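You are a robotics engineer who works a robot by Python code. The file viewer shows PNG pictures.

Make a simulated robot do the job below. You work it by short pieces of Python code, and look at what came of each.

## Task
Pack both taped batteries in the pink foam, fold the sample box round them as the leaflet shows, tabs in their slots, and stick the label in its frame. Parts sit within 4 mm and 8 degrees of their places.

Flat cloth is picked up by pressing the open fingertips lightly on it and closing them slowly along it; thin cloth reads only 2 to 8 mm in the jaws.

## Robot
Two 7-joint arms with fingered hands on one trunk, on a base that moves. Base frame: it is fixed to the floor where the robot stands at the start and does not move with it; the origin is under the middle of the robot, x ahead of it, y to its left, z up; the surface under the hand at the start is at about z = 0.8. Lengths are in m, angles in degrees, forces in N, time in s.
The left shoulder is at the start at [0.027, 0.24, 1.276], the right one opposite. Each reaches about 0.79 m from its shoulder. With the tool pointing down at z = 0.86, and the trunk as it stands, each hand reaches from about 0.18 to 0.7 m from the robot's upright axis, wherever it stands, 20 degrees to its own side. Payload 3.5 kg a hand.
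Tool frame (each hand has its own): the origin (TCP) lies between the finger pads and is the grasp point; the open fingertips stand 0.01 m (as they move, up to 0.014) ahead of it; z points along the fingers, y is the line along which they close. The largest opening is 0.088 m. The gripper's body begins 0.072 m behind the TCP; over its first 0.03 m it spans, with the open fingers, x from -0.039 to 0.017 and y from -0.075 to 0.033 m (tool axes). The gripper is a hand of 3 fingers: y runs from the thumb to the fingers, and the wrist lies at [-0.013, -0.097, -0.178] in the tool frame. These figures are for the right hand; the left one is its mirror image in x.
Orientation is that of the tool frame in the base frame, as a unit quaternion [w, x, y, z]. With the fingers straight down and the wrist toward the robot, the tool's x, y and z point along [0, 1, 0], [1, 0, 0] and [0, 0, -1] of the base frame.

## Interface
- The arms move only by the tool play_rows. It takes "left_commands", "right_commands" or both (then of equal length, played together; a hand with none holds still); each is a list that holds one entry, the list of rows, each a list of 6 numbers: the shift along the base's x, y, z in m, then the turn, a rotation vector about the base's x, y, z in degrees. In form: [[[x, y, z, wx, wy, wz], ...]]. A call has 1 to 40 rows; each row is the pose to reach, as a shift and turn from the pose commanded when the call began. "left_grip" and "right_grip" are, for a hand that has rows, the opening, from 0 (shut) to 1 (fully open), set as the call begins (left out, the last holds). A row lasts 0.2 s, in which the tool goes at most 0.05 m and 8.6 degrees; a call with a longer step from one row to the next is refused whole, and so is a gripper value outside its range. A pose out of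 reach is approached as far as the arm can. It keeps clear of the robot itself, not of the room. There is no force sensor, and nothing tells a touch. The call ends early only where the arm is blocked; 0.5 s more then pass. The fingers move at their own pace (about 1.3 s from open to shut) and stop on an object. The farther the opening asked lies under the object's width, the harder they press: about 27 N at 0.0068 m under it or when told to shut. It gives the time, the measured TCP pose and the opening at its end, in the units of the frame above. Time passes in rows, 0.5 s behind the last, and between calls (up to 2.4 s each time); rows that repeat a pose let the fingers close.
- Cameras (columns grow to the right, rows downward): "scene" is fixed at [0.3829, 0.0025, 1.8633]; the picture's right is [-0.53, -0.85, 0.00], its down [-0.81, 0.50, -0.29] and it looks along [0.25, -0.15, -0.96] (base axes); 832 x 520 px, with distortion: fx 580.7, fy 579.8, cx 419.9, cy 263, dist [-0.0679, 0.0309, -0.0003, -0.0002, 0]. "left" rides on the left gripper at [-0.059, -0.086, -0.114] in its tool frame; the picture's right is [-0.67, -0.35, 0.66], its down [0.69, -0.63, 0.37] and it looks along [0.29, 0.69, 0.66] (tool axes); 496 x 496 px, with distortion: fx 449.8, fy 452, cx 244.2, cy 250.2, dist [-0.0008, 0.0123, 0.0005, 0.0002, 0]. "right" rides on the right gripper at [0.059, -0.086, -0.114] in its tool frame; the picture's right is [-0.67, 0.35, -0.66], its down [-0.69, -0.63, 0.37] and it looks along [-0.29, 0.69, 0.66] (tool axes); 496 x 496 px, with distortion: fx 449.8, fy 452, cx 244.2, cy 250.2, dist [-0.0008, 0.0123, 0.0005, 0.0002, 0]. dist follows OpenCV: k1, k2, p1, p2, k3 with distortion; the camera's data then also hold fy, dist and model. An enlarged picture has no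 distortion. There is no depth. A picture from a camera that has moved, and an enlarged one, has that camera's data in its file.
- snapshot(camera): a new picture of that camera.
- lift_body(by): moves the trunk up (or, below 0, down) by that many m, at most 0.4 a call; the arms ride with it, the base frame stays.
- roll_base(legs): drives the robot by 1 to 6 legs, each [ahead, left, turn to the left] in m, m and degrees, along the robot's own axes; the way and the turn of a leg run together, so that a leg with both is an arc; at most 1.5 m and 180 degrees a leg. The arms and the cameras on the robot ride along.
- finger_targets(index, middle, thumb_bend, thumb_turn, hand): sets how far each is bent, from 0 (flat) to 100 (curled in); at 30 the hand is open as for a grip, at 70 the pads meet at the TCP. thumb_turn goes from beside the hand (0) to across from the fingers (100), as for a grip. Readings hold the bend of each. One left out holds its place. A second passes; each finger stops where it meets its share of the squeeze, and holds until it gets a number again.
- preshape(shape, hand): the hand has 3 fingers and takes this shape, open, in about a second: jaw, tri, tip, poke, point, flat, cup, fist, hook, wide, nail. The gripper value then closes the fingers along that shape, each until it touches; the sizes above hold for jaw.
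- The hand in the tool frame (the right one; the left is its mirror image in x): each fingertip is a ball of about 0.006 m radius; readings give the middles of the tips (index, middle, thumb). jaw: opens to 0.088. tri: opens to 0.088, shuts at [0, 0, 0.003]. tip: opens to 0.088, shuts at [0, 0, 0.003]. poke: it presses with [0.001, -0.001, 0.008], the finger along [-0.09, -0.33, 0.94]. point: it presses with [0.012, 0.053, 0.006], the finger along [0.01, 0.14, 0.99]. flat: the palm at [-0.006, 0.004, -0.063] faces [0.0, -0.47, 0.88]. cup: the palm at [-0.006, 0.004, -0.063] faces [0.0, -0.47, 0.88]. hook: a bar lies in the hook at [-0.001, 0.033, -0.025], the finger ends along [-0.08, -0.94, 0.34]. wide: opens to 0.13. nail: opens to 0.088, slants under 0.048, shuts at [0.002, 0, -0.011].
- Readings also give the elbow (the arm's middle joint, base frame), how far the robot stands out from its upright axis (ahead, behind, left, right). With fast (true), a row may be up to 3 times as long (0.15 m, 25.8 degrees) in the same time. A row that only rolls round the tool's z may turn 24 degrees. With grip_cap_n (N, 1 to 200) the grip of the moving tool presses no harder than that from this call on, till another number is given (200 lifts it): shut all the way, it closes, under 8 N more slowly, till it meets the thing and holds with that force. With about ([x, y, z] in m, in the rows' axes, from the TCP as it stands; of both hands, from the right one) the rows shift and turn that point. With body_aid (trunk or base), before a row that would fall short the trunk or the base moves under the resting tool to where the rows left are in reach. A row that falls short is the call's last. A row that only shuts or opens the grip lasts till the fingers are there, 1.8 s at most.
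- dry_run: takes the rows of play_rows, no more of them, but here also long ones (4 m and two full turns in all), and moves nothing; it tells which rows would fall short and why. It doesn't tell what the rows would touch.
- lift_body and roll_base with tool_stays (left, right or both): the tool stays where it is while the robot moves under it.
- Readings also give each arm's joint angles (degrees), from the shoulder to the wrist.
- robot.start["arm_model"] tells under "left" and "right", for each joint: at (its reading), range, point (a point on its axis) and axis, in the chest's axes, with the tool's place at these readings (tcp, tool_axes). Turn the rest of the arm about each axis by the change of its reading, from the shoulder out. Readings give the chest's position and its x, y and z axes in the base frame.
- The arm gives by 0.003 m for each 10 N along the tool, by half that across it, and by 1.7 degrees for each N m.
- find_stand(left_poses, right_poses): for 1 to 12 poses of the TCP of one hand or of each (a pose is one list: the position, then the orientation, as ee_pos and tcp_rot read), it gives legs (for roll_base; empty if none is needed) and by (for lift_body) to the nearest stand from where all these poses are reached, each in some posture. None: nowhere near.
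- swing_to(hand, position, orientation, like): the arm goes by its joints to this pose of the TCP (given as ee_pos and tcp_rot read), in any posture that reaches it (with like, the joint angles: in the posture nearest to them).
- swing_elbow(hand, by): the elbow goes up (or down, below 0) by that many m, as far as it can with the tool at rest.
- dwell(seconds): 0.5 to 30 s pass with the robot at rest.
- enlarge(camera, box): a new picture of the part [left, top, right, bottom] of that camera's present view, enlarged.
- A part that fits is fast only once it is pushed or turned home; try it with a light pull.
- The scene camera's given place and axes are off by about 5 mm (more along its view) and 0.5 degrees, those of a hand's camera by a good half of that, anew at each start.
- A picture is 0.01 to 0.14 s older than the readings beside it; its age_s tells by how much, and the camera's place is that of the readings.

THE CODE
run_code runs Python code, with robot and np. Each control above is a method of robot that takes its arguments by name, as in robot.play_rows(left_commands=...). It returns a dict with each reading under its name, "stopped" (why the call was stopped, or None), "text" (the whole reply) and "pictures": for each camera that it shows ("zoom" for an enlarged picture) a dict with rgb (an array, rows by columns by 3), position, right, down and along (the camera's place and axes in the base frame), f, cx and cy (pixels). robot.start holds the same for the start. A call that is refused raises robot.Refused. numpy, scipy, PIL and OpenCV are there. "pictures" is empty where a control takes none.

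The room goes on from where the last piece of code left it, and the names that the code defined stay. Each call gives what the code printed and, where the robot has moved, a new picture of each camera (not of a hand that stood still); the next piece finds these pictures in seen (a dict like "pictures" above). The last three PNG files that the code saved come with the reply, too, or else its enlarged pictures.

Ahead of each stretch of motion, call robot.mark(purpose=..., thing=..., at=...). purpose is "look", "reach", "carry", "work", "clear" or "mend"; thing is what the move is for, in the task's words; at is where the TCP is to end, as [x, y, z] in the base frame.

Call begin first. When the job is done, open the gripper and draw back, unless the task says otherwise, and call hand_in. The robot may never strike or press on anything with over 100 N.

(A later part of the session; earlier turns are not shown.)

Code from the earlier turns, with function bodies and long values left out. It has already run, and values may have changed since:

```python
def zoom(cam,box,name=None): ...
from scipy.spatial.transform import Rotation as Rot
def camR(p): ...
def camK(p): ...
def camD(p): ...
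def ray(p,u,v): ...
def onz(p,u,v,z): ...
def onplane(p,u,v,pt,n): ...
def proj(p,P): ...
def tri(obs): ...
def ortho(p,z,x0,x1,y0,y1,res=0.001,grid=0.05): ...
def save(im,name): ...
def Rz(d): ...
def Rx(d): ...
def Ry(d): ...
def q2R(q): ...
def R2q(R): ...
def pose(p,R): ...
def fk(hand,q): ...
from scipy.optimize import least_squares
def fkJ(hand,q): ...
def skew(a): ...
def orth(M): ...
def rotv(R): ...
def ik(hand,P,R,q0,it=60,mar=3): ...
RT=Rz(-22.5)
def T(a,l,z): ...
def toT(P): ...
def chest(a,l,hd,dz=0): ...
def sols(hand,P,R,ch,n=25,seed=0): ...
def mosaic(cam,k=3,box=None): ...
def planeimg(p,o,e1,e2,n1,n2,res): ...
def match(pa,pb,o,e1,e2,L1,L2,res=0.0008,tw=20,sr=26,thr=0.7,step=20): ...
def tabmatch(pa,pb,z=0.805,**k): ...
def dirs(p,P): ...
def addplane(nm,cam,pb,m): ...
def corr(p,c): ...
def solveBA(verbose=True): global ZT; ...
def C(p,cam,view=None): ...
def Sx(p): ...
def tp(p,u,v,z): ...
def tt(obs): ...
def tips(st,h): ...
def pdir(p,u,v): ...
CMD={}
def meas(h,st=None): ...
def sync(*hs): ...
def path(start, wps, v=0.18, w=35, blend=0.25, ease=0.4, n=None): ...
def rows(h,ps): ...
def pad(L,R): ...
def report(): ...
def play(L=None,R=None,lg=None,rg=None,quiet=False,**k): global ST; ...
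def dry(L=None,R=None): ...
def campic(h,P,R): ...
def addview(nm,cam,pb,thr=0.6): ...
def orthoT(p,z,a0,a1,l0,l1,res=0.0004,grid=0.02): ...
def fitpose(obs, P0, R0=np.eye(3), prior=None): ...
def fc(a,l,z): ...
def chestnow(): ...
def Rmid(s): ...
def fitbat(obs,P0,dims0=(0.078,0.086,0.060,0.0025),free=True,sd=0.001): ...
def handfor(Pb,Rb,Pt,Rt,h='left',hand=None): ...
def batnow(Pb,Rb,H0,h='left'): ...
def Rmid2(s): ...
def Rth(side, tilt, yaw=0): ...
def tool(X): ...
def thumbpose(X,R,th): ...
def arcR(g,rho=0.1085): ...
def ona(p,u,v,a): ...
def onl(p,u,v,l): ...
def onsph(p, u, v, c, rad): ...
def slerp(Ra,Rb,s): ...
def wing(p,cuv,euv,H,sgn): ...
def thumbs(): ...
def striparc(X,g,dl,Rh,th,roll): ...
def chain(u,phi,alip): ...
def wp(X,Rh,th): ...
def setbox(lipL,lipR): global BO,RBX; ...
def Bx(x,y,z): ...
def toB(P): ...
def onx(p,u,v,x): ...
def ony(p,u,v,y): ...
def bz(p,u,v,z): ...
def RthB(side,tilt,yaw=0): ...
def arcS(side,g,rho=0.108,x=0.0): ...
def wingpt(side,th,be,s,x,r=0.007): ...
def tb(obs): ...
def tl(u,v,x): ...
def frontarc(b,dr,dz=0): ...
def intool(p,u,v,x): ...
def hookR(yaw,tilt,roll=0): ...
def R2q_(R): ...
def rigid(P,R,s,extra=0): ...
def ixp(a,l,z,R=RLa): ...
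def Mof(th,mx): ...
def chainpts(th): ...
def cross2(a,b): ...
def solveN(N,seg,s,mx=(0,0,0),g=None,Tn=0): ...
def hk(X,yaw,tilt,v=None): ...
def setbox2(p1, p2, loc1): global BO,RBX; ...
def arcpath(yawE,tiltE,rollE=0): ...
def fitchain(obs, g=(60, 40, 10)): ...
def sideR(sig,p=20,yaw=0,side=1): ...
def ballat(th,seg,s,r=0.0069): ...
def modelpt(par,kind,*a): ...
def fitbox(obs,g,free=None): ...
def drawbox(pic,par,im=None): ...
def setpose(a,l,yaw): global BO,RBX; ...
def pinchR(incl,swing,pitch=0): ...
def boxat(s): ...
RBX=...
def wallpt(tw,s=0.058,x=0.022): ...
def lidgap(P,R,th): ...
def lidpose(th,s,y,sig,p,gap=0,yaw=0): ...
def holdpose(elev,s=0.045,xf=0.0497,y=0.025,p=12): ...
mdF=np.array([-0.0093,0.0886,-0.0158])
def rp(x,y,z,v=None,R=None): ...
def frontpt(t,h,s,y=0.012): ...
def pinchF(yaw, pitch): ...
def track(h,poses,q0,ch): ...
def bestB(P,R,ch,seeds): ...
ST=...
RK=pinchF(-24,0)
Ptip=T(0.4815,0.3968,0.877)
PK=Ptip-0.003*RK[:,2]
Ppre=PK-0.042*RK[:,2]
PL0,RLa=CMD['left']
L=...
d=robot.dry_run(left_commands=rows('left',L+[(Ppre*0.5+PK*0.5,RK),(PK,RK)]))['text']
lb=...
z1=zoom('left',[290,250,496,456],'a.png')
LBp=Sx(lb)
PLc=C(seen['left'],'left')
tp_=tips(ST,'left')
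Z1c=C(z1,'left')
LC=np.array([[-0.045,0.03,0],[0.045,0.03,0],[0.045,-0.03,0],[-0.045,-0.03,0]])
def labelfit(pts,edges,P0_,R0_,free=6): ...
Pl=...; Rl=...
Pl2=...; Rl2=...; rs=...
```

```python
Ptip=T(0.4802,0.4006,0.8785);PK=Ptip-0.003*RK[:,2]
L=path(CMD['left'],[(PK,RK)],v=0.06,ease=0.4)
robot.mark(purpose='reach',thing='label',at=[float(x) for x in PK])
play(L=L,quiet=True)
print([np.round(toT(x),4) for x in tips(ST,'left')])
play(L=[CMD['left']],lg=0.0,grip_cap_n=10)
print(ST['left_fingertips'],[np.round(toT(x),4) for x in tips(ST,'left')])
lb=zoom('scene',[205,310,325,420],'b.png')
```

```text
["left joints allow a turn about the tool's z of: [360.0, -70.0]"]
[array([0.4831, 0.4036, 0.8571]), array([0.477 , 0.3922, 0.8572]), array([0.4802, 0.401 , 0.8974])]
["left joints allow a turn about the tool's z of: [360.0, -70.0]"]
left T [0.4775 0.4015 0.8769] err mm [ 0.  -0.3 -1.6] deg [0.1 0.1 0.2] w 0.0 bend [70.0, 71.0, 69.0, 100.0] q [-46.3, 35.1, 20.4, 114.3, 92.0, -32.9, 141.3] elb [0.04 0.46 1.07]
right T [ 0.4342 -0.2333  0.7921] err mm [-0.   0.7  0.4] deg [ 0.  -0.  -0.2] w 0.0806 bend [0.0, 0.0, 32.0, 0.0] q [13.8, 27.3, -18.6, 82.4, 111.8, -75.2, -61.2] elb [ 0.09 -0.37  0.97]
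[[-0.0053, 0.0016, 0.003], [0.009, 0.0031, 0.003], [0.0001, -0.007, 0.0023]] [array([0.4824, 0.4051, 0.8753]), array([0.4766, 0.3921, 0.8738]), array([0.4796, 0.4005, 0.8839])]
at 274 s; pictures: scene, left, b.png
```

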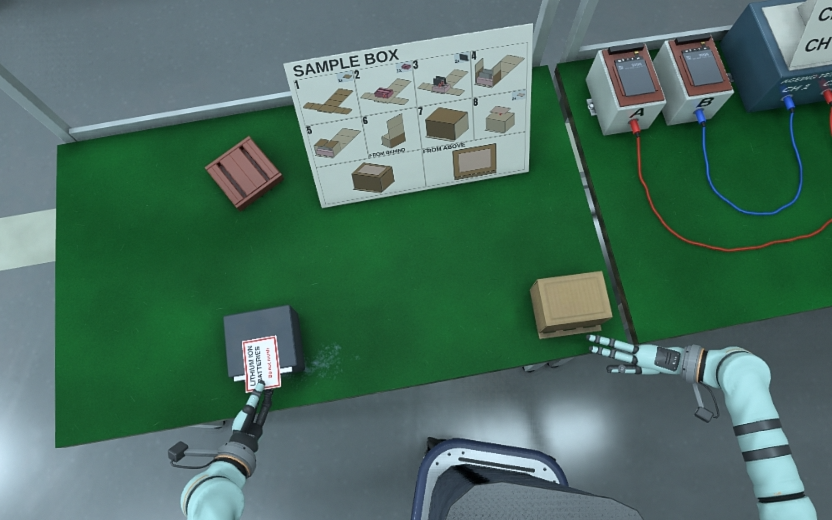

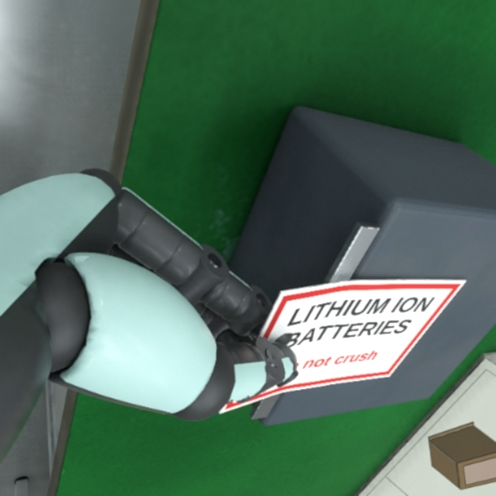

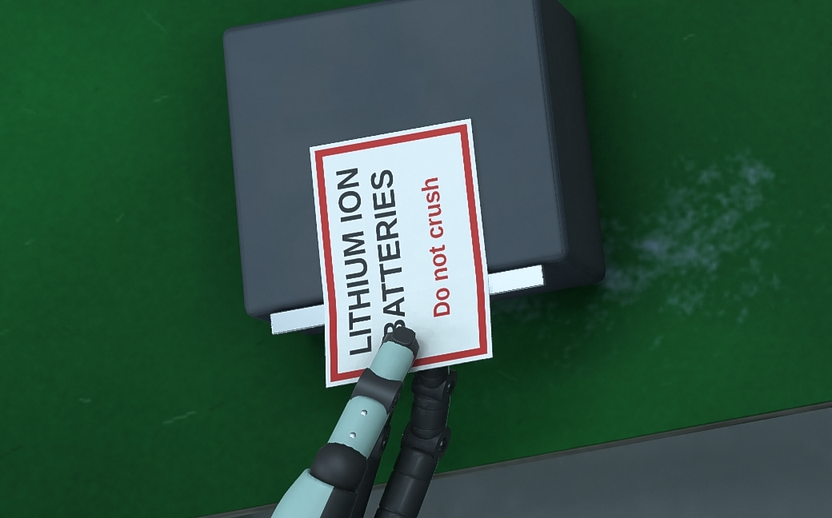

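```python
PL0,RLa=CMD['left']
L=path((PL0,RLa),[(PL0+RT@[-0.008,0,0.012],RLa,0.025),(PL0+RT@[-0.02,0,0.055],RLa,0.06)],blend=0.2,ease=0.4)
robot.mark(purpose='carry',thing='label (peel it off the dispenser)',at=[float(x) for x in L[-1][0]])
play(L=L)
print(ST['left_fingertips'])
lb=zoom('scene',[205,310,325,420],'b.png');z1=zoom('left',[200,220,496,496],'a.png')
```

```text
["left joints allow a turn about the tool's z of: [360.0, -70.0]"]
left T [0.4585 0.4026 0.9342] err mm [1.1 0.8 0.7] deg [ 0.1  0.1 -0.2] w 0.0 bend [71.0, 71.0, 68.0, 100.0] q [-55.0, 37.4, 27.2, 124.7, 92.5, -34.2, 149.1] elb [0.02 0.47 1.11]
right T [ 0.4341 -0.2332  0.7922] err mm [-0.2  0.7  0.5] deg [ 0.  -0.  -0.2] w 0.0806 bend [0.0, 0.0, 32.0, 0.0] q [13.7, 27.4, -18.6, 82.9, 111.8, -75.1, -60.9] elb [ 0.08 -0.37  0.97]
[[-0.007, -0.0008, 0.003], [0.0088, 0.0015, 0.0017], [0.0001, -0.008, 0.002]]
at 276 s; pictures: scene, left, b.png, a.png
```

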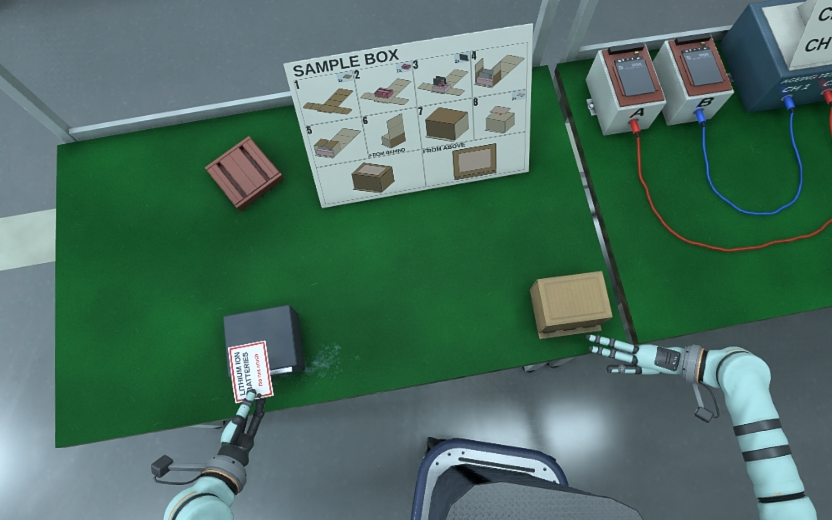

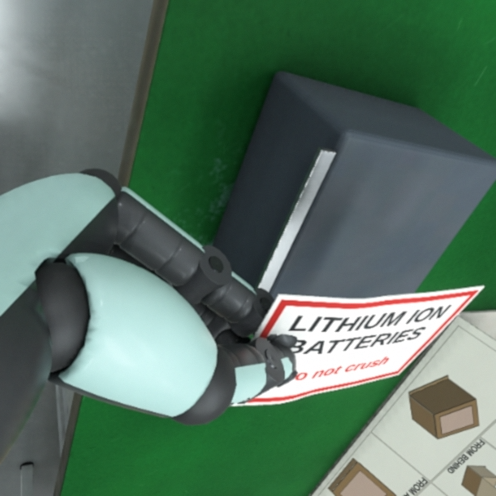

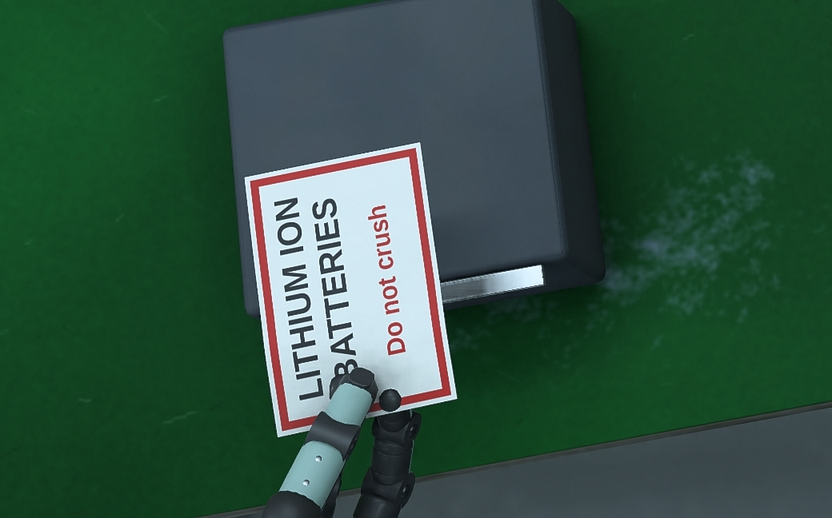

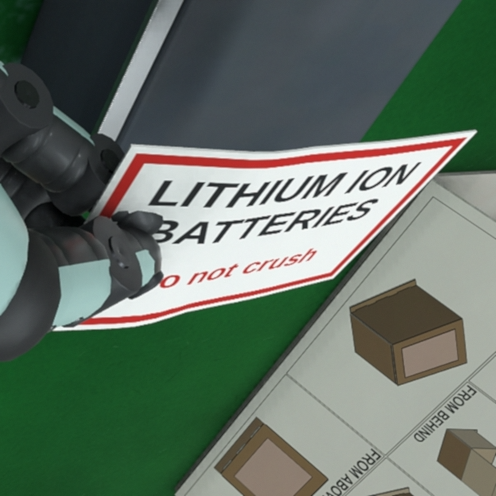

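```python
LBp=Sx(lb);LBs=dict(LBp);LBs['position']=LBp['position']+RT@[-0.0005,0.0045,0]
Z1c=C(z1,'left');P0,R0=meas('left')
cor={}
for nm,a_,b_ in [('NL',(278,437),(131,145)),('FL',(245,177),(477,130)),('FR',(420,142),(334,277)),('NR',(457,399),(50,329))]:
    X,e=tri([(LBs,*a_),(Z1c,*b_)]);cor[nm]=X;print(nm,np.round(toT(X),4),'tool',np.round(R0.T@(X-P0),4),round(1000*max(e),1))
for a_,b_ in [('NL','NR'),('FL','FR'),('NL','FL'),('NR','FR')]: print(a_,b_,np.round(np.linalg.norm(cor[a_]-cor[b_]),4))
nL=np.cross(cor['FL']-cor['NL'],[0,0,1]);nL/=np.linalg.norm(nL)
print('left edge',[np.round(toT(onplane(Z1c,u,v,cor['NL'],nL)),4).tolist() for u,v in [(131,145),(195,147),(262,151),(330,146),(400,138),(477,130)]])
print([np.round(toT(x),4) for x in tips(ST,'left')])
# finger joints (index) from hand camera + scene
for nm,a_,b_ in [('mid DIP',(394,428),None),('mid PIP',(388,487),None)]: pass
```

```text
NL [0.4499 0.4318 0.9425] tool [-0.0231 -0.0082 -0.0199] 0.6
FL [0.5388 0.4374 0.9428] tool [-0.0646 -0.0087  0.0589] 0.4
FR [0.5428 0.3783 0.9369] tool [-0.0124 -0.0028  0.0869] 0.5
NR [0.4553 0.3733 0.9384] tool [ 0.0281 -0.0043  0.0091] 2.7
NL NR 0.059
FL FR 0.0595
NL FL 0.0891
NR FR 0.0877
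left edge [[0.4506, 0.4319, 0.9423], [0.463, 0.4326, 0.9435], [0.4767, 0.4335, 0.9454], [0.4936, 0.4346, 0.9451], [0.5139, 0.4358, 0.9439], [0.5395, 0.4374, 0.9427]]
[array([0.4641, 0.4078, 0.935 ]), array([0.4565, 0.3939, 0.9327]), array([0.4603, 0.4017, 0.9422])]
at 276 s; pictures: none, as the robot has not moved
```

```python
tl=lambda X:R0.T@(X-P0)
for nm,a_,b_ in [('DIP',(394,428),(105,152)),('PIP',(388,487),(25,93))]:
    zt=tl(onplane(LBs,*a_,P0+R0@[0,0.018,0],R0[:,1]))[2]
    print(nm,round(zt,4),np.round(tl(onplane(Z1c,*b_,P0+R0@[0,0,zt],R0[:,2])),4))
Ct={k:tl(v) for k,v in cor.items()}
def labelframe(Ct):
    F=(Ct['FL']+Ct['FR'])/2;N=(Ct['NL']+Ct['NR'])/2;w=Ct['FL']-Ct['FR'];w/=np.linalg.norm(w);u=F-N;u-=w*(u@w);u/=np.linalg.norm(u)
    return F,np.stack([u,w,np.cross(u,w)],1)
Ft,Mt=labelframe(Ct)
def placepose(al,h,dx=0,dy=0,dyaw=0):
    u=np.array([0,-np.cos(np.radians(al)),-np.sin(np.radians(al))]);w=np.array([1.,0,0]);R=RBX@Rz(0.3+dyaw)@np.stack([u,w,np.cross(u,w)],1)@Mt.T
    return Bx(0.0002+dx,-0.0457+dy,0.8765+h)-R@Ft,R
for al in (18,22,26):
    P,R=placepose(al,0);print(al,[np.round(toB(P+R@np.array(t)),3).tolist() for t in [(0.009,0.002,0.002),(0.009,0.016,-0.008),(0.009,0.031,-0.027),(-0.006,0.031,-0.027)]],np.round(toT(P+R@[0.013,-0.097,-0.178]),3))
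```

```text
DIP -0.0075 [-0.0134  0.0046 -0.0075]
PIP -0.0267 [-0.0136  0.0117 -0.0267]
18 [[-0.009, 0.037, 0.896], [-0.006, 0.05, 0.885], [0.001, 0.071, 0.875], [0.014, 0.065, 0.871]] [0.631 0.006 1.031]
22 [[-0.009, 0.036, 0.902], [-0.006, 0.049, 0.891], [0.001, 0.071, 0.883], [0.014, 0.065, 0.879]] [ 0.631 -0.005  1.045]
26 [[-0.009, 0.034, 0.907], [-0.006, 0.048, 0.898], [0.001, 0.07, 0.891], [0.014, 0.064, 0.887]] [ 0.63  -0.017  1.058]
at 276 s; pictures: none, as the robot has not moved
```

```python
PH,RH=placepose(20,0.010)
PL0,RLa=CMD['left']
L=path((PL0,RLa),[(T(0.50,0.27,0.96),slerp(RLa,RH,0.3)),(T(0.55,0.02,0.965),slerp(RLa,RH,0.85)),(PH+RBX@[0,0.012,0.014],RH,0.16),(PH,RH,0.05)],v=0.22,w=38,blend=0.35,ease=0.5)
PR0,RR0=CMD['right'];RRp=RR0@Rx(10)
Rr=path((PR0,RR0),[thumbpose(Bx(-0.066,-0.045,0.895),slerp(RR0,RRp,0.5),mdF),thumbpose(Bx(0.010,-0.066,0.898),RRp,mdF)],v=0.08,blend=0.3,ease=0.5)
for P,R in Rr: print(np.round(toB(P+R@mdF),3),end=' ')
print();print([np.round(toB(P+R@Ft),3).tolist() for P,R in L[-7:]])
Rr=[(PR0,RR0)]*max(0,len(L)-len(Rr)-1)+Rr
L,Rr=pad(L,Rr)
d=robot.dry_run(left_commands=rows('left',L),right_commands=rows('right',Rr))['text'];print(len(L),d[:500])
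```

```text
[-0.067 -0.022  0.846] [-0.067 -0.025  0.853] [-0.067 -0.031  0.864] [-0.066 -0.036  0.876] [-0.065 -0.042  0.887] [-0.057 -0.047  0.894] [-0.044 -0.051  0.896] [-0.03  -0.055  0.896] [-0.015 -0.059  0.897] [-0.001 -0.063  0.898] [ 0.007 -0.065  0.898] [ 0.01  -0.066  0.898] 
[[0.013, 0.05, 0.929], [0.009, 0.02, 0.919], [0.004, -0.008, 0.909], [0.001, -0.029, 0.9], [0.0, -0.04, 0.892], [0.0, -0.044, 0.888], [0.0, -0.046, 0.886]]
20 every row is in reach
left fingertips at the last pose, as now bent (base frame): [[0.461, -0.328, 0.908], [0.452, -0.314, 0.909], [0.457, -0.324, 0.916]]
right fingertips at the last pose, as now bent (base frame): [[0.407, -0.406, 0.903], [0.425, -0.414, 0.901], [0.363, -0.41, 0.912]]
at 276 s; pictures: scene
```

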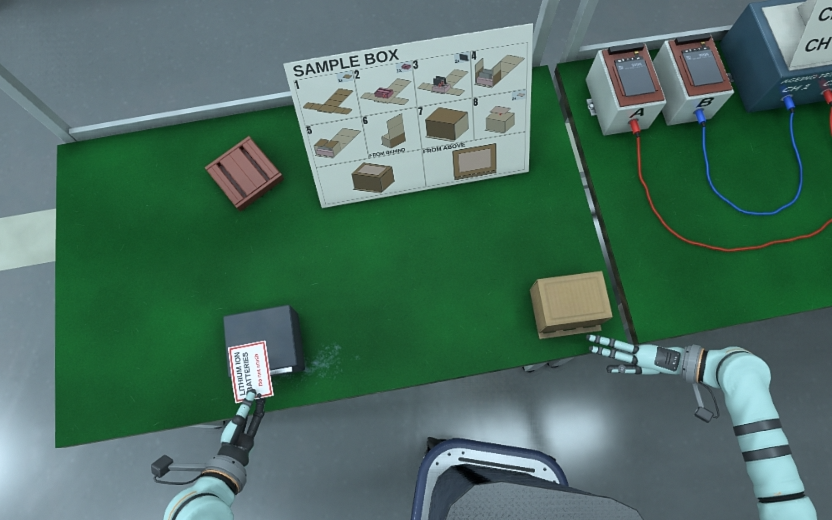

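```python
PH,RH=placepose(20,0.018)
L=path((PL0,RLa),[(T(0.50,0.27,0.965),slerp(RLa,RH,0.3)),(T(0.55,0.02,0.972),slerp(RLa,RH,0.85)),(PH+RBX@[0,0.012,0.012],RH,0.16),(PH,RH,0.05)],v=0.22,w=38,blend=0.35,ease=0.5)
robot.mark(purpose='carry',thing='label',at=[float(x) for x in PH])
play(L=L,R=Rr,lg=0.0,grip_cap_n=7)
print(ST['left_fingertips'])
e5=zoom('scene',[520,255,640,345],'b.png');z1=zoom('left',[200,200,496,496],'a.png')
```

```text
["left joints allow a turn about the tool's z of: [180.0, -30.0]", "right joints allow a turn about the tool's z of: [140.0, -190.0]"]
left T [ 0.5476 -0.1205  0.9177] err mm [ 2.1 -0.3  0.8] deg [-0.2  0.2  0.1] w 0.0 bend [71.0, 72.0, 68.0, 100.0] q [53.2, 28.1, -46.9, 70.3, 122.6, -96.6, 152.7] elb [0.46 0.24 1.07]
right T [ 0.5049 -0.2874  0.8618] err mm [-1.7  1.   2. ] deg [ 0.2 -0.1 -0.1] w 0.0806 bend [0.0, 0.0, 32.0, 0.0] q [30.9, 34.3, -22.4, 78.0, 111.8, -81.2, -45.5] elb [ 0.16 -0.41  1.02]
[[-0.006, 0.0, 0.0028], [0.0084, 0.0015, 0.0024], [-0.0013, -0.0081, 0.0022]]
at 281 s; pictures: scene, right, left, b.png, a.png
```

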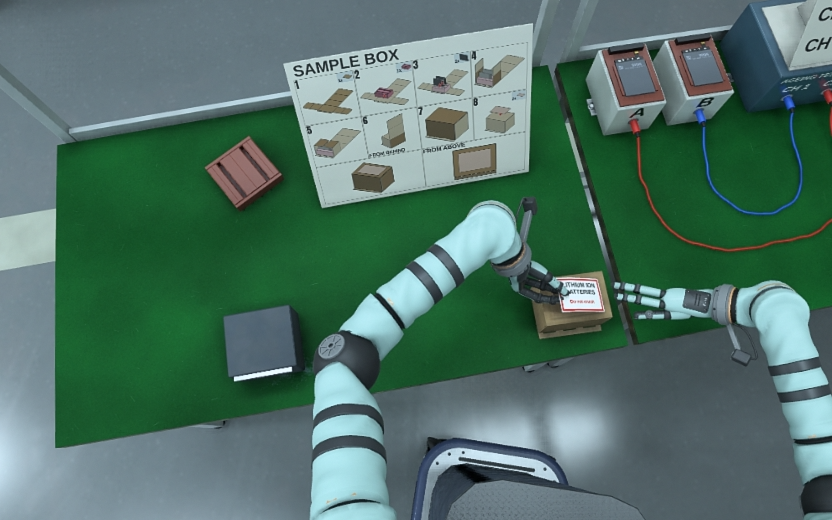

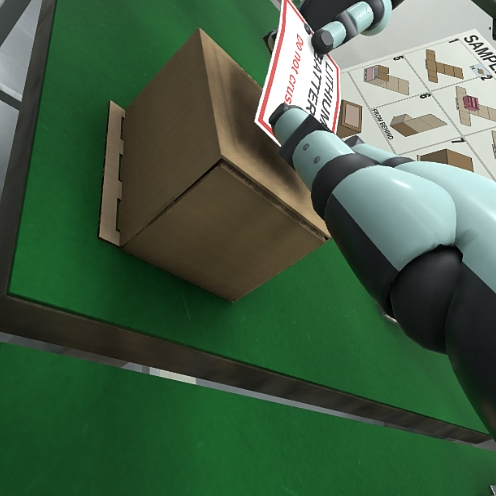

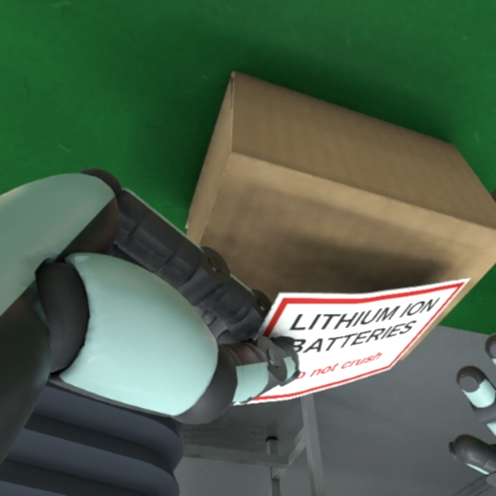

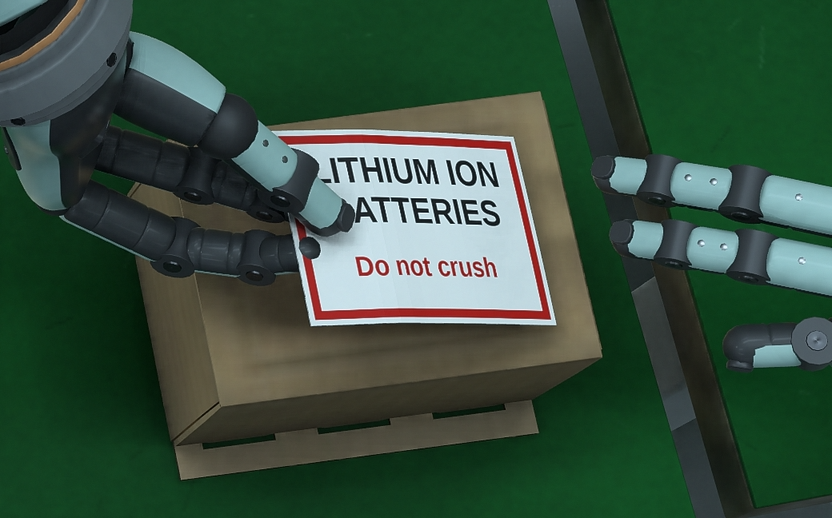

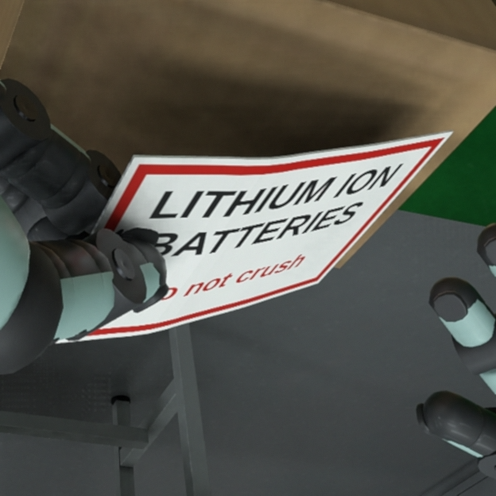

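```python
E5=Sx(e5);Z1c=C(z1,'left');PRc=C(seen['right'],'right');PLc=C(seen['left'],'left')
print('FL',tb([(E5,514,137),(Z1c,454,131)]))
print('FR',tb([(E5,556,324),(Z1c,319,282)]),tb([(E5,556,324),(PRc,254,122)]))
print('NR',tb([(E5,310,326),(Z1c,56,343)]))
print('lid FR',tb([(E5,603,357),(Z1c,338,268)]),tb([(E5,603,357),(PRc,221,158)]),'lid FL',tb([(E5,221,404),(PRc,200,29)]))
print('lid on plane',[np.round(bz(E5,u,v,0.8762),4) for u,v in [(541,92),(603,357),(221,404)]],np.round(bz(PLc,232,152,0.8762),4))
print('NL',np.round(onx(Z1c,134,155,0.032),4))
for h in ('left','right'): print(h,[np.round(toB(x),4) for x in tips(ST,h)])
```

```text
FL (array([ 0.0275, -0.0456,  0.8865]), 1.2)
FR (array([-0.0321, -0.0448,  0.8895]), 1.2) (array([-0.0326, -0.0438,  0.8892]), 0.0)
NR (array([-0.0295,  0.0349,  0.9226]), 3.6)
lid FR (array([-0.0415, -0.0614,  0.8751]), 0.9) (array([-0.0413, -0.0612,  0.874 ]), 0.5) lid FL (array([-0.0416,  0.0571,  0.8749]), 0.2)
lid on plane [array([ 0.0424, -0.0594,  0.8762]), array([-0.0421, -0.0602,  0.8762]), array([-0.042 ,  0.0575,  0.8762])] [0.0445 0.0565 0.8762]
NL [0.032  0.0375 0.923 ]
left [array([0.0057, 0.0288, 0.9155]), array([-0.0069,  0.0355,  0.9177]), array([0.0027, 0.0285, 0.9244])]
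right [array([-0.0118, -0.0656,  0.903 ]), array([ 0.0082, -0.0652,  0.9011]), array([-0.0504, -0.0875,  0.914 ])]
at 281 s; pictures: none, as the robot has not moved
```

```python
P0,R0=meas('left');tl=lambda X:R0.T@(X-P0)
Ct=dict(FL=tl(Bx(0.0275,-0.0456,0.8865)),FR=tl(Bx(-0.0323,-0.0445,0.8893)),NL=tl(Bx(0.031,0.0365,0.9215)),NR=tl(Bx(-0.029,0.0365,0.9235)))
Ft,Mt=labelframe(Ct)
Pd,Rd=placepose(22.5,-0.0045,dy=-0.0003,dyaw=0.1)
print('turn',np.round(Rot.from_matrix(RBX.T@Rd@R0.T@RBX).as_rotvec(degrees=True),1),'shift',np.round((Pd-P0)@RBX,4),[np.round(toB(Pd+Rd@np.array(t)),4) for t in ST['left_fingertips']])
# apply as a relative move so that the arm's standing error carries over
PLc0,RLc0=CMD['left'];dR=Rd@R0.T
Pg=(PLc0+(Pd-P0),dR@RLc0)
L=path(CMD['left'],[(Pg[0]+[0,0,0.010],Pg[1],0.015),Pg+(0.015,)],w=8,blend=0.15,ease=0.3)
RRq=Rot.from_rotvec(np.radians(-4.5)*(RBX@[0.406,0.914,0])).as_matrix()@RRp
ixF=np.array([0.0088,0.0806,-0.0208])
Pw=thumbpose(Bx(0.0115,-0.0375,0.897),RRq,mdF);print([np.round(toB(Pw[0]+Pw[1]@t),4) for t in (ixF,mdF,np.array([0.0341,0.0483,-0.041]))])
```

```text
turn [-0.5 -2.7  1.5] shift [-0.0008 -0.0006 -0.0165] [array([0.0052, 0.0282, 0.8993]), array([-0.0077,  0.0347,  0.9008]), array([0.0018, 0.028 , 0.908 ])]
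[array([-0.0089, -0.0378,  0.8983]), array([ 0.0115, -0.0375,  0.897 ]), array([-0.0481, -0.0594,  0.9074])]
at 281 s; pictures: none, as the robot has not moved
```

```python
RRq=Rot.from_rotvec(np.radians(-8)*(RBX@[0.406,0.914,0])).as_matrix()@RRp
Pw=thumbpose(Bx(0.0115,-0.0385,0.897),RRq,mdF);print([np.round(toB(Pw[0]+Pw[1]@t),4) for t in (ixF,mdF,np.array([0.0341,0.0483,-0.041]))])
Rr=path(CMD['right'],[Pw],v=0.035,ease=0.4)
Rr=[CMD['right']]*max(0,len(L)-len(Rr)+1)+Rr
robot.mark(purpose='carry',thing='label (set its far edge in the frame)',at=[float(x) for x in L[-1][0]])
play(L=L,R=Rr)
e5=zoom('scene',[520,255,640,345],'b.png');z1=zoom('left',[200,200,496,496],'a.png')
for h in ('left','right'): print(h,[np.round(toB(x),4) for x in tips(ST,h)])
```

```text
[array([-0.0089, -0.0387,  0.8972]), array([ 0.0115, -0.0385,  0.897 ]), array([-0.0486, -0.0602,  0.9046])]
["left joints allow a turn about the tool's z of: [170.0, -40.0]", "right joints allow a turn about the tool's z of: [100.0, -200.0]"]
left T [ 0.547  -0.1204  0.9021] err mm [2.4 0.4 1.7] deg [ 0.1  0.4 -0.2] w 0.0 bend [71.0, 72.0, 68.0, 100.0] q [51.1, 27.8, -46.9, 71.8, 117.4, -92.6, 151.3] elb [0.45 0.24 1.06]
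right T [ 0.5124 -0.2632  0.8594] err mm [-1.4  0.   1.8] deg [ 0.1 -0.  -0.3] w 0.0806 bend [0.0, 0.0, 32.0, 0.0] q [27.8, 31.9, -22.5, 84.6, 102.1, -74.2, -48.0] elb [ 0.15 -0.39  1.  ]
left [array([0.0054, 0.0289, 0.9001]), array([-0.0067,  0.0356,  0.9022]), array([0.002 , 0.0286, 0.9089])]
right [array([-0.01  , -0.0389,  0.8991]), array([ 0.0101, -0.0386,  0.8998]), array([-0.0499, -0.0602,  0.9065])]
at 283 s; pictures: scene, right, left, b.png, a.png
```

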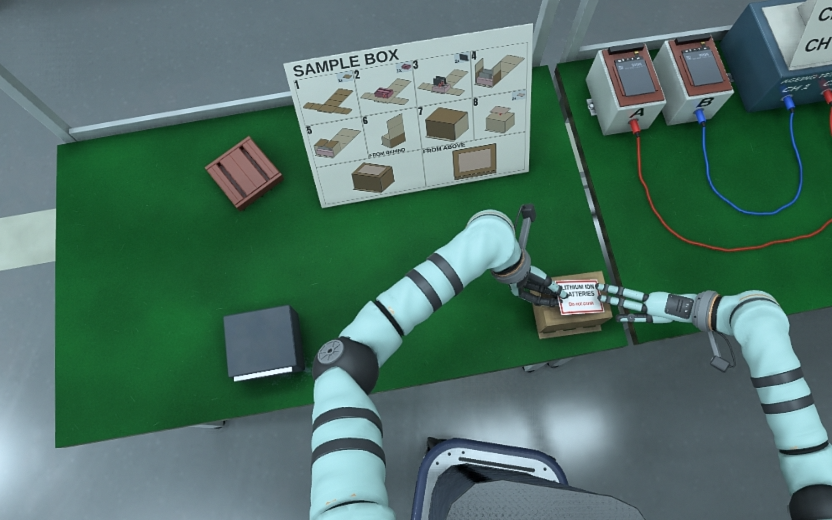

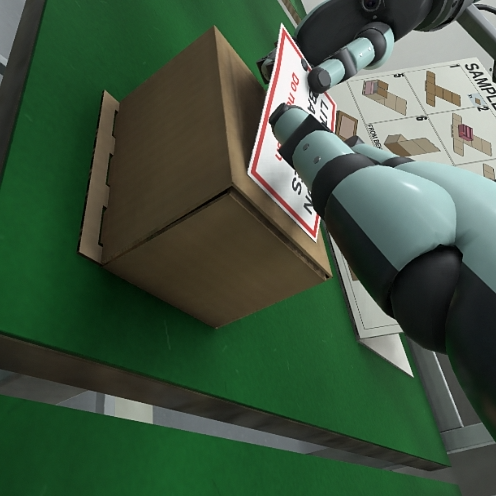

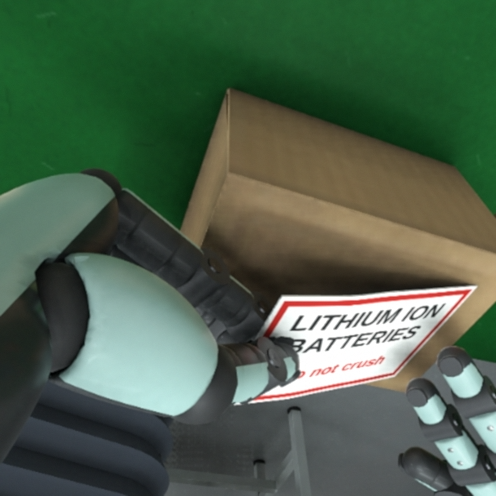

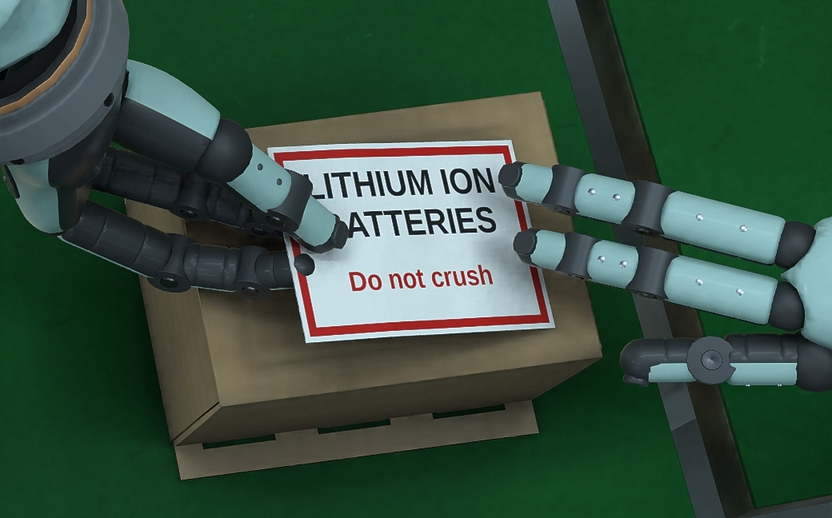

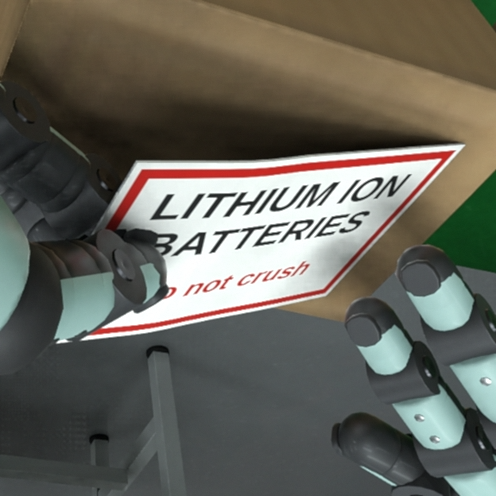

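```python
E5=Sx(e5);Z1c=C(z1,'left');PRc=C(seen['right'],'right')
print('FL',np.round(bz(E5,513,140,0.8765),4),tb([(E5,513,140),(PRc,317,241)]),'FR',np.round(bz(E5,555,327,0.8765),4),tb([(E5,555,327),(PRc,248,171)]))
print('NL',tb([(E5,267,148),(Z1c,136,161)]),'NR',tb([(E5,306,343),(PRc,282,23)]))
print('lid',[np.round(bz(E5,u,v,0.8762),4) for u,v in [(541,92),(603,357),(221,404)]])
```

```text
FL [ 0.0282 -0.0474  0.8765] (array([ 0.0273, -0.0463,  0.8778]), 0.8) FR [-0.0313 -0.0476  0.8765] (array([-0.0322, -0.0467,  0.8779]), 0.8)
NL (array([0.0279, 0.036 , 0.9072]), 0.7) NR (array([-0.0325,  0.0369,  0.9078]), 0.2)
lid [array([ 0.0424, -0.0594,  0.8762]), array([-0.0421, -0.0602,  0.8762]), array([-0.042 ,  0.0575,  0.8762])]
at 283 s; pictures: none, as the robot has not moved
```

```python
PL0,RLa=CMD['left'];PR0,RR0=CMD['right']
L=path((PL0,RLa),[(PL0+RBX@[0.0022,0,-0.001],RLa)],n=3)
Pp=thumbpose(Bx(0.0115,-0.0355,0.8755),RRq,mdF)
Rr=path((PR0,RR0),[thumbpose(Bx(0.0115,-0.0355,0.889),RRq,mdF)+(0.015,),Pp+(0.018,)],blend=0.1,ease=0.3)
print(len(Rr))
robot.mark(purpose='work',thing='label (press its far end on)',at=[float(x) for x in Pp[0]])
play(L=L,R=Rr)
e5=zoom('scene',[520,255,640,345],'b.png');z1=zoom('left',[200,200,496,496],'a.png')
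for h in ('left','right'): print(h,[np.round(toB(x),4) for x in tips(ST,h)])
```

```text
9
["left joints allow a turn about the tool's z of: [170.0, -40.0]", "right joints allow a turn about the tool's z of: [90.0, -200.0]"]
left T [ 0.5478 -0.1215  0.8995] err mm [ 0.9 -0.7  0.1] deg [ 0.2  0.4 -0.1] w 0.0 bend [70.0, 72.0, 69.0, 100.0] q [51.2, 27.5, -46.9, 71.0, 117.4, -92.6, 150.8] elb [0.46 0.24 1.06]
right T [ 0.5119 -0.2599  0.8392] err mm [-2.1  0.4  3.1] deg [ 0.4 -0.2 -0.3] w 0.0 bend [0.0, 0.0, 32.0, 0.0] q [27.0, 29.9, -22.6, 81.5, 101.5, -72.8, -51.9] elb [ 0.15 -0.39  1.  ]
left [array([0.0057, 0.0279, 0.8966]), array([-0.0053,  0.0346,  0.8989]), array([0.0027, 0.0281, 0.9053])]
right [array([-0.0102, -0.0344,  0.8819]), array([ 0.0092, -0.0345,  0.8809]), array([-0.0506, -0.0571,  0.8865])]
at 286 s; pictures: scene, right, b.png, a.png
```

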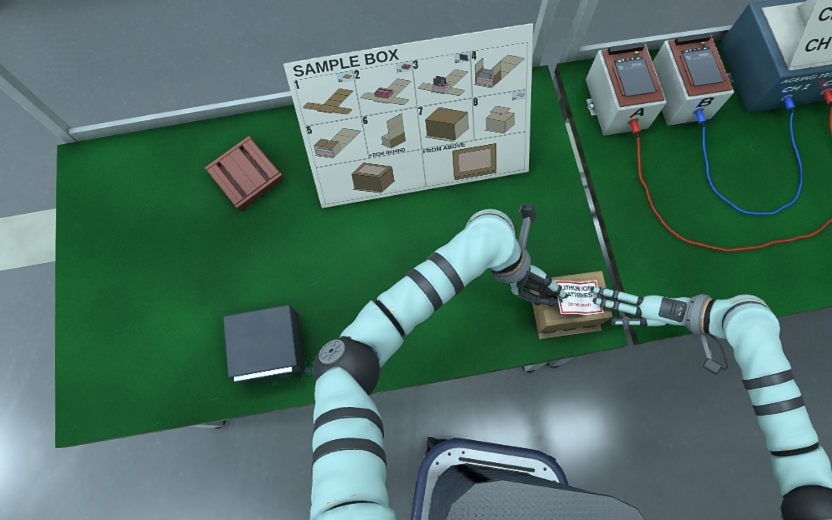

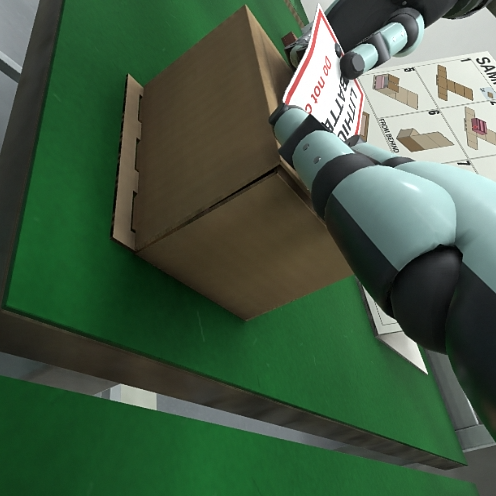

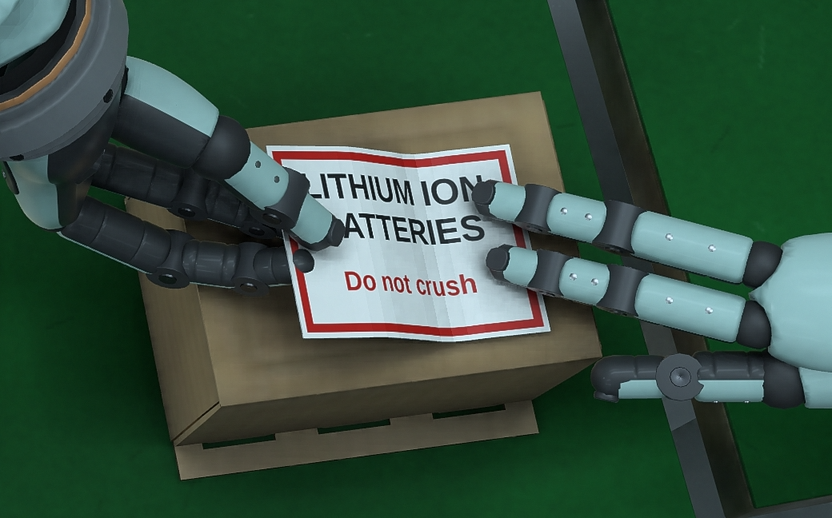

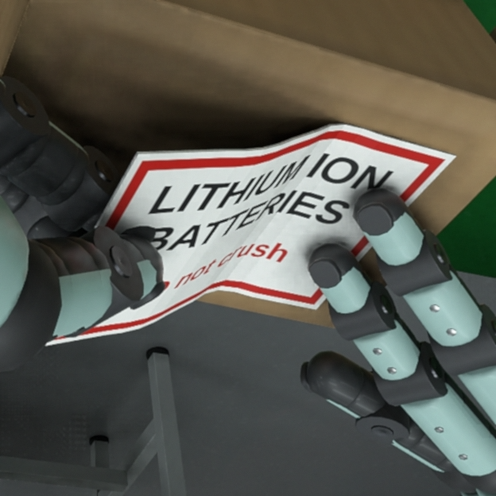

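```python
E5=Sx(e5);Z1c=C(z1,'left')
for nm,uv in dict(FL=(509,145),FR=(551,332),JL=(415,154),JR=(445,342),lidRR=(541,92),lidFR=(603,357),lidFL=(221,404)).items(): print(nm,np.round(bz(E5,*uv,0.8762),4))
print('tri FL',tb([(E5,509,145),(Z1c,456,156)]),'FR',tb([(E5,551,332),(Z1c,316,309)]),'NL',tb([(E5,266,145),(Z1c,137,152)]))
e6=zoom('scene',[575,265,620,325],'a.png')
```

```text
FL [ 0.0269 -0.046   0.8762]
FR [-0.0326 -0.0462  0.8762]
JL [ 0.0276 -0.0166  0.8762]
JR [-0.0316 -0.0136  0.8762]
lidRR [ 0.0424 -0.0594  0.8762]
lidFR [-0.0421 -0.0602  0.8762]
lidFL [-0.042   0.0575  0.8762]
tri FL (array([ 0.0278, -0.0472,  0.8748]), 0.9) FR (array([-0.0324, -0.0466,  0.8768]), 0.7) NL (array([0.0299, 0.0353, 0.9026]), 0.3)
at 286 s; pictures: a.png
```

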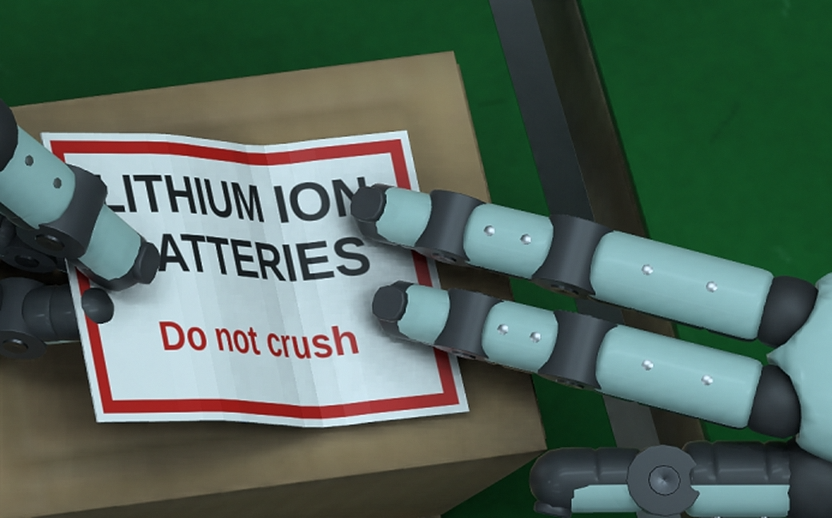

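```python
E6=Sx(e6)
Q={nm:bz(E6,*uv,0.8760) for nm,uv in dict(FL=(407.5,130),FR=(469,412),JL=(262,145),JR=(325,427),lidRR=(454,51),lidFR=(547,449)).items()}
for k,v in Q.items(): print(k,np.round(v,4))
print('margins rear/front',round(Q['lidRR'][0]-Q['FL'][0],4),round(Q['FR'][0]-Q['lidFR'][0],4))
```

```text
FL [ 0.0272 -0.0463  0.876 ]
FR [-0.0324 -0.0462  0.876 ]
JL [ 0.0278 -0.016   0.876 ]
JR [-0.0319 -0.0166  0.876 ]
lidRR [ 0.0426 -0.0595  0.876 ]
lidFR [-0.0419 -0.0602  0.876 ]
margins rear/front 0.0154 0.0094
at 286 s; pictures: none, as the robot has not moved
```

```python
PL0,RLa=CMD['left'];PR0,RR0=CMD['right']
Rr=path((PR0,RR0),[(PR0+RBX@[0.0025,0,0],RR0)],n=3)
Lo=path((PL0,RLa),[(PL0+RBX@[0,0,0.003],RLa)],n=3)
Lw=path(Lo[-1],[(PL0+RBX@[0.003,0.03,0.005],RLa,0.04),(PL0+RBX@[0.01,0.085,0.03],RLa,0.10)],blend=0.2,ease=0.4)
L=Lo+Lw
robot.mark(purpose='clear',thing='label (let go of its left end)',at=[float(x) for x in L[-1][0]])
play(L=L,R=Rr,lg=0.085)
e5=zoom('scene',[520,255,640,345],'b.png');z1=zoom('left',[200,150,496,446],'a.png')
for h in ('left','right'): print(h,[np.round(toB(x),4) for x in tips(ST,h)])
```

```text
["left joints allow a turn about the tool's z of: [190.0, -30.0]", "right joints allow a turn about the tool's z of: [90.0, -200.0]"]
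left T [ 0.562  -0.0351  0.9291] err mm [ 2.3  1.1 -0.3] deg [ 0.1  0.4 -0. ] w 0.0109 bend [64.0, 65.0, 65.0, 100.0] q [46.7, 40.6, -42.6, 81.3, 125.6, -98.5, 151.6] elb [0.45 0.31 1.08]
right T [ 0.5144 -0.2599  0.8396] err mm [-2.1  0.4  3.5] deg [ 0.5 -0.3 -0.2] w 0.0 bend [0.0, 0.0, 32.0, 0.0] q [27.5, 29.6, -22.6, 80.6, 101.7, -72.9, -52.5] elb [ 0.15 -0.39  1.  ]
left [array([0.0152, 0.1176, 0.9175]), array([0.0022, 0.1241, 0.9188]), array([0.013 , 0.1127, 0.9401])]
right [array([-0.0095, -0.0347,  0.8795]), array([ 0.0122, -0.0349,  0.8798]), array([-0.0483, -0.0572,  0.887 ])]
at 290 s; pictures: scene, right, left, b.png, a.png
```

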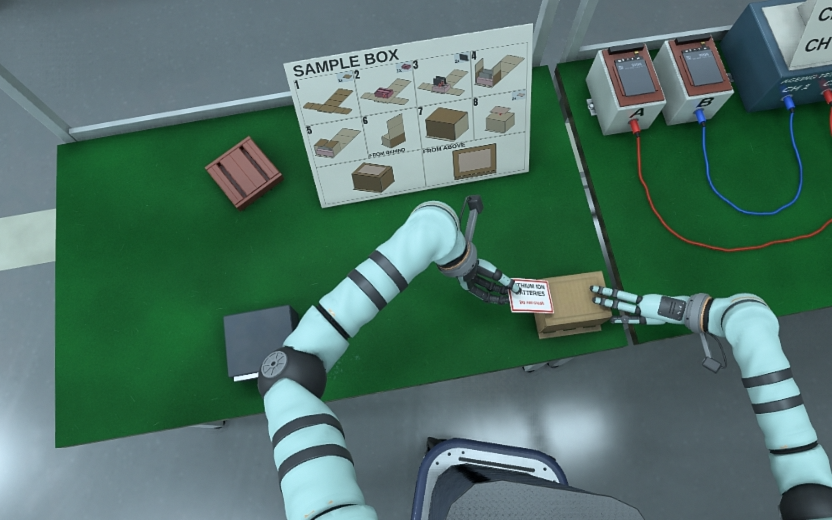

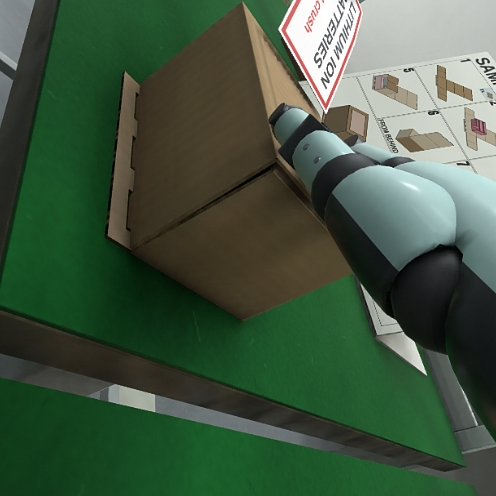

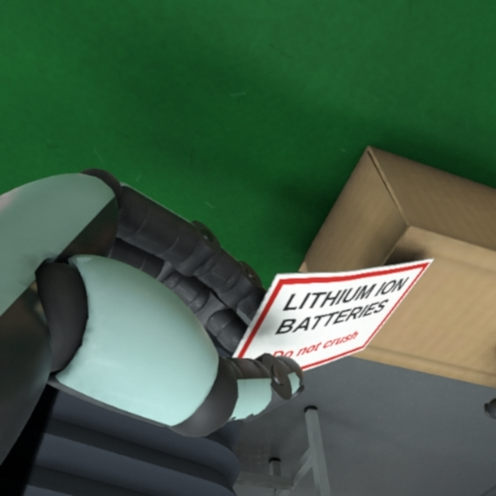

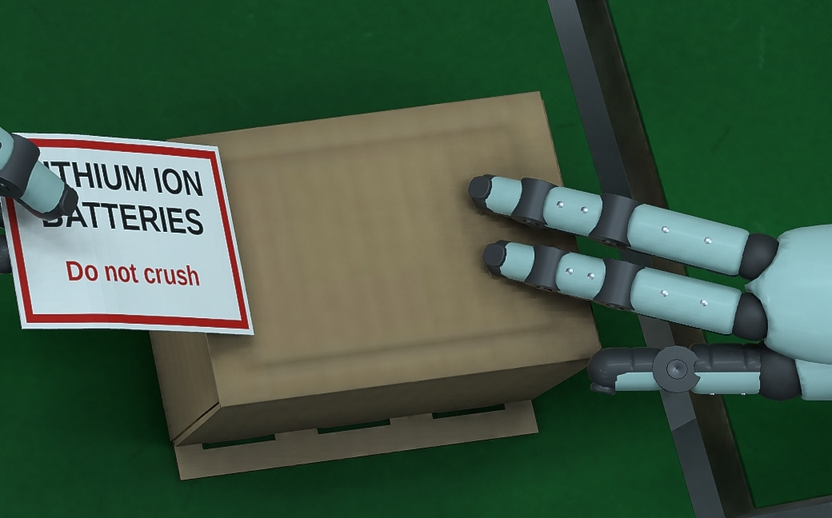

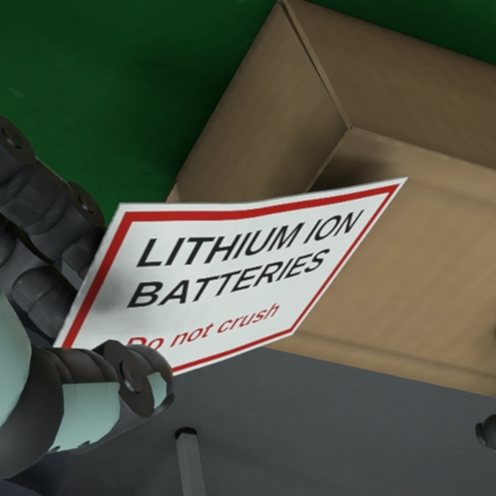

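```python
e6=zoom('scene',[480,262,570,325],'a.png');z2=zoom('left',[190,250,330,390],'b.png');z3=zoom('right',[260,0,400,140],'c.png')
E5=Sx(e5);Z1c=C(z1,'left');PRc=C(seen['right'],'right');P0,R0=meas('left');tl=lambda X:R0.T@(X-P0)
for nm,o in dict(FL=[(E5,218,146),(Z1c,407,178)],FR=[(E5,254,334),(Z1c,294,332)]).items():
    X,e=tri(o);print(nm,np.round(toB(X),4),np.round(tl(X),4),round(1000*max(e),1))
print(ST['left_fingertips'],ST['right_fingertips'])
print('lid',[np.round(bz(E5,u,v,0.8762),4) for u,v in [(540,91),(602,356),(220,404)]])
```

```text
FL [0.0378 0.043  0.8814] [-0.0614  0.0183  0.068 ] 2.0
FR [-0.022   0.0428  0.8846] [-0.0072  0.0194  0.0931] 3.1
[[-0.0048, 0.0102, 0.0038], [0.0097, 0.012, 0.0035], [-0.0001, -0.0125, 0.003]] [[0.0103, 0.0811, -0.0204], [-0.0092, 0.0893, -0.0155], [0.0341, 0.0483, -0.041]]
lid [array([ 0.0428, -0.0592,  0.8762]), array([-0.0418, -0.0599,  0.8762]), array([-0.042 ,  0.0578,  0.8762])]
at 292 s; pictures: a.png, b.png, c.png
```

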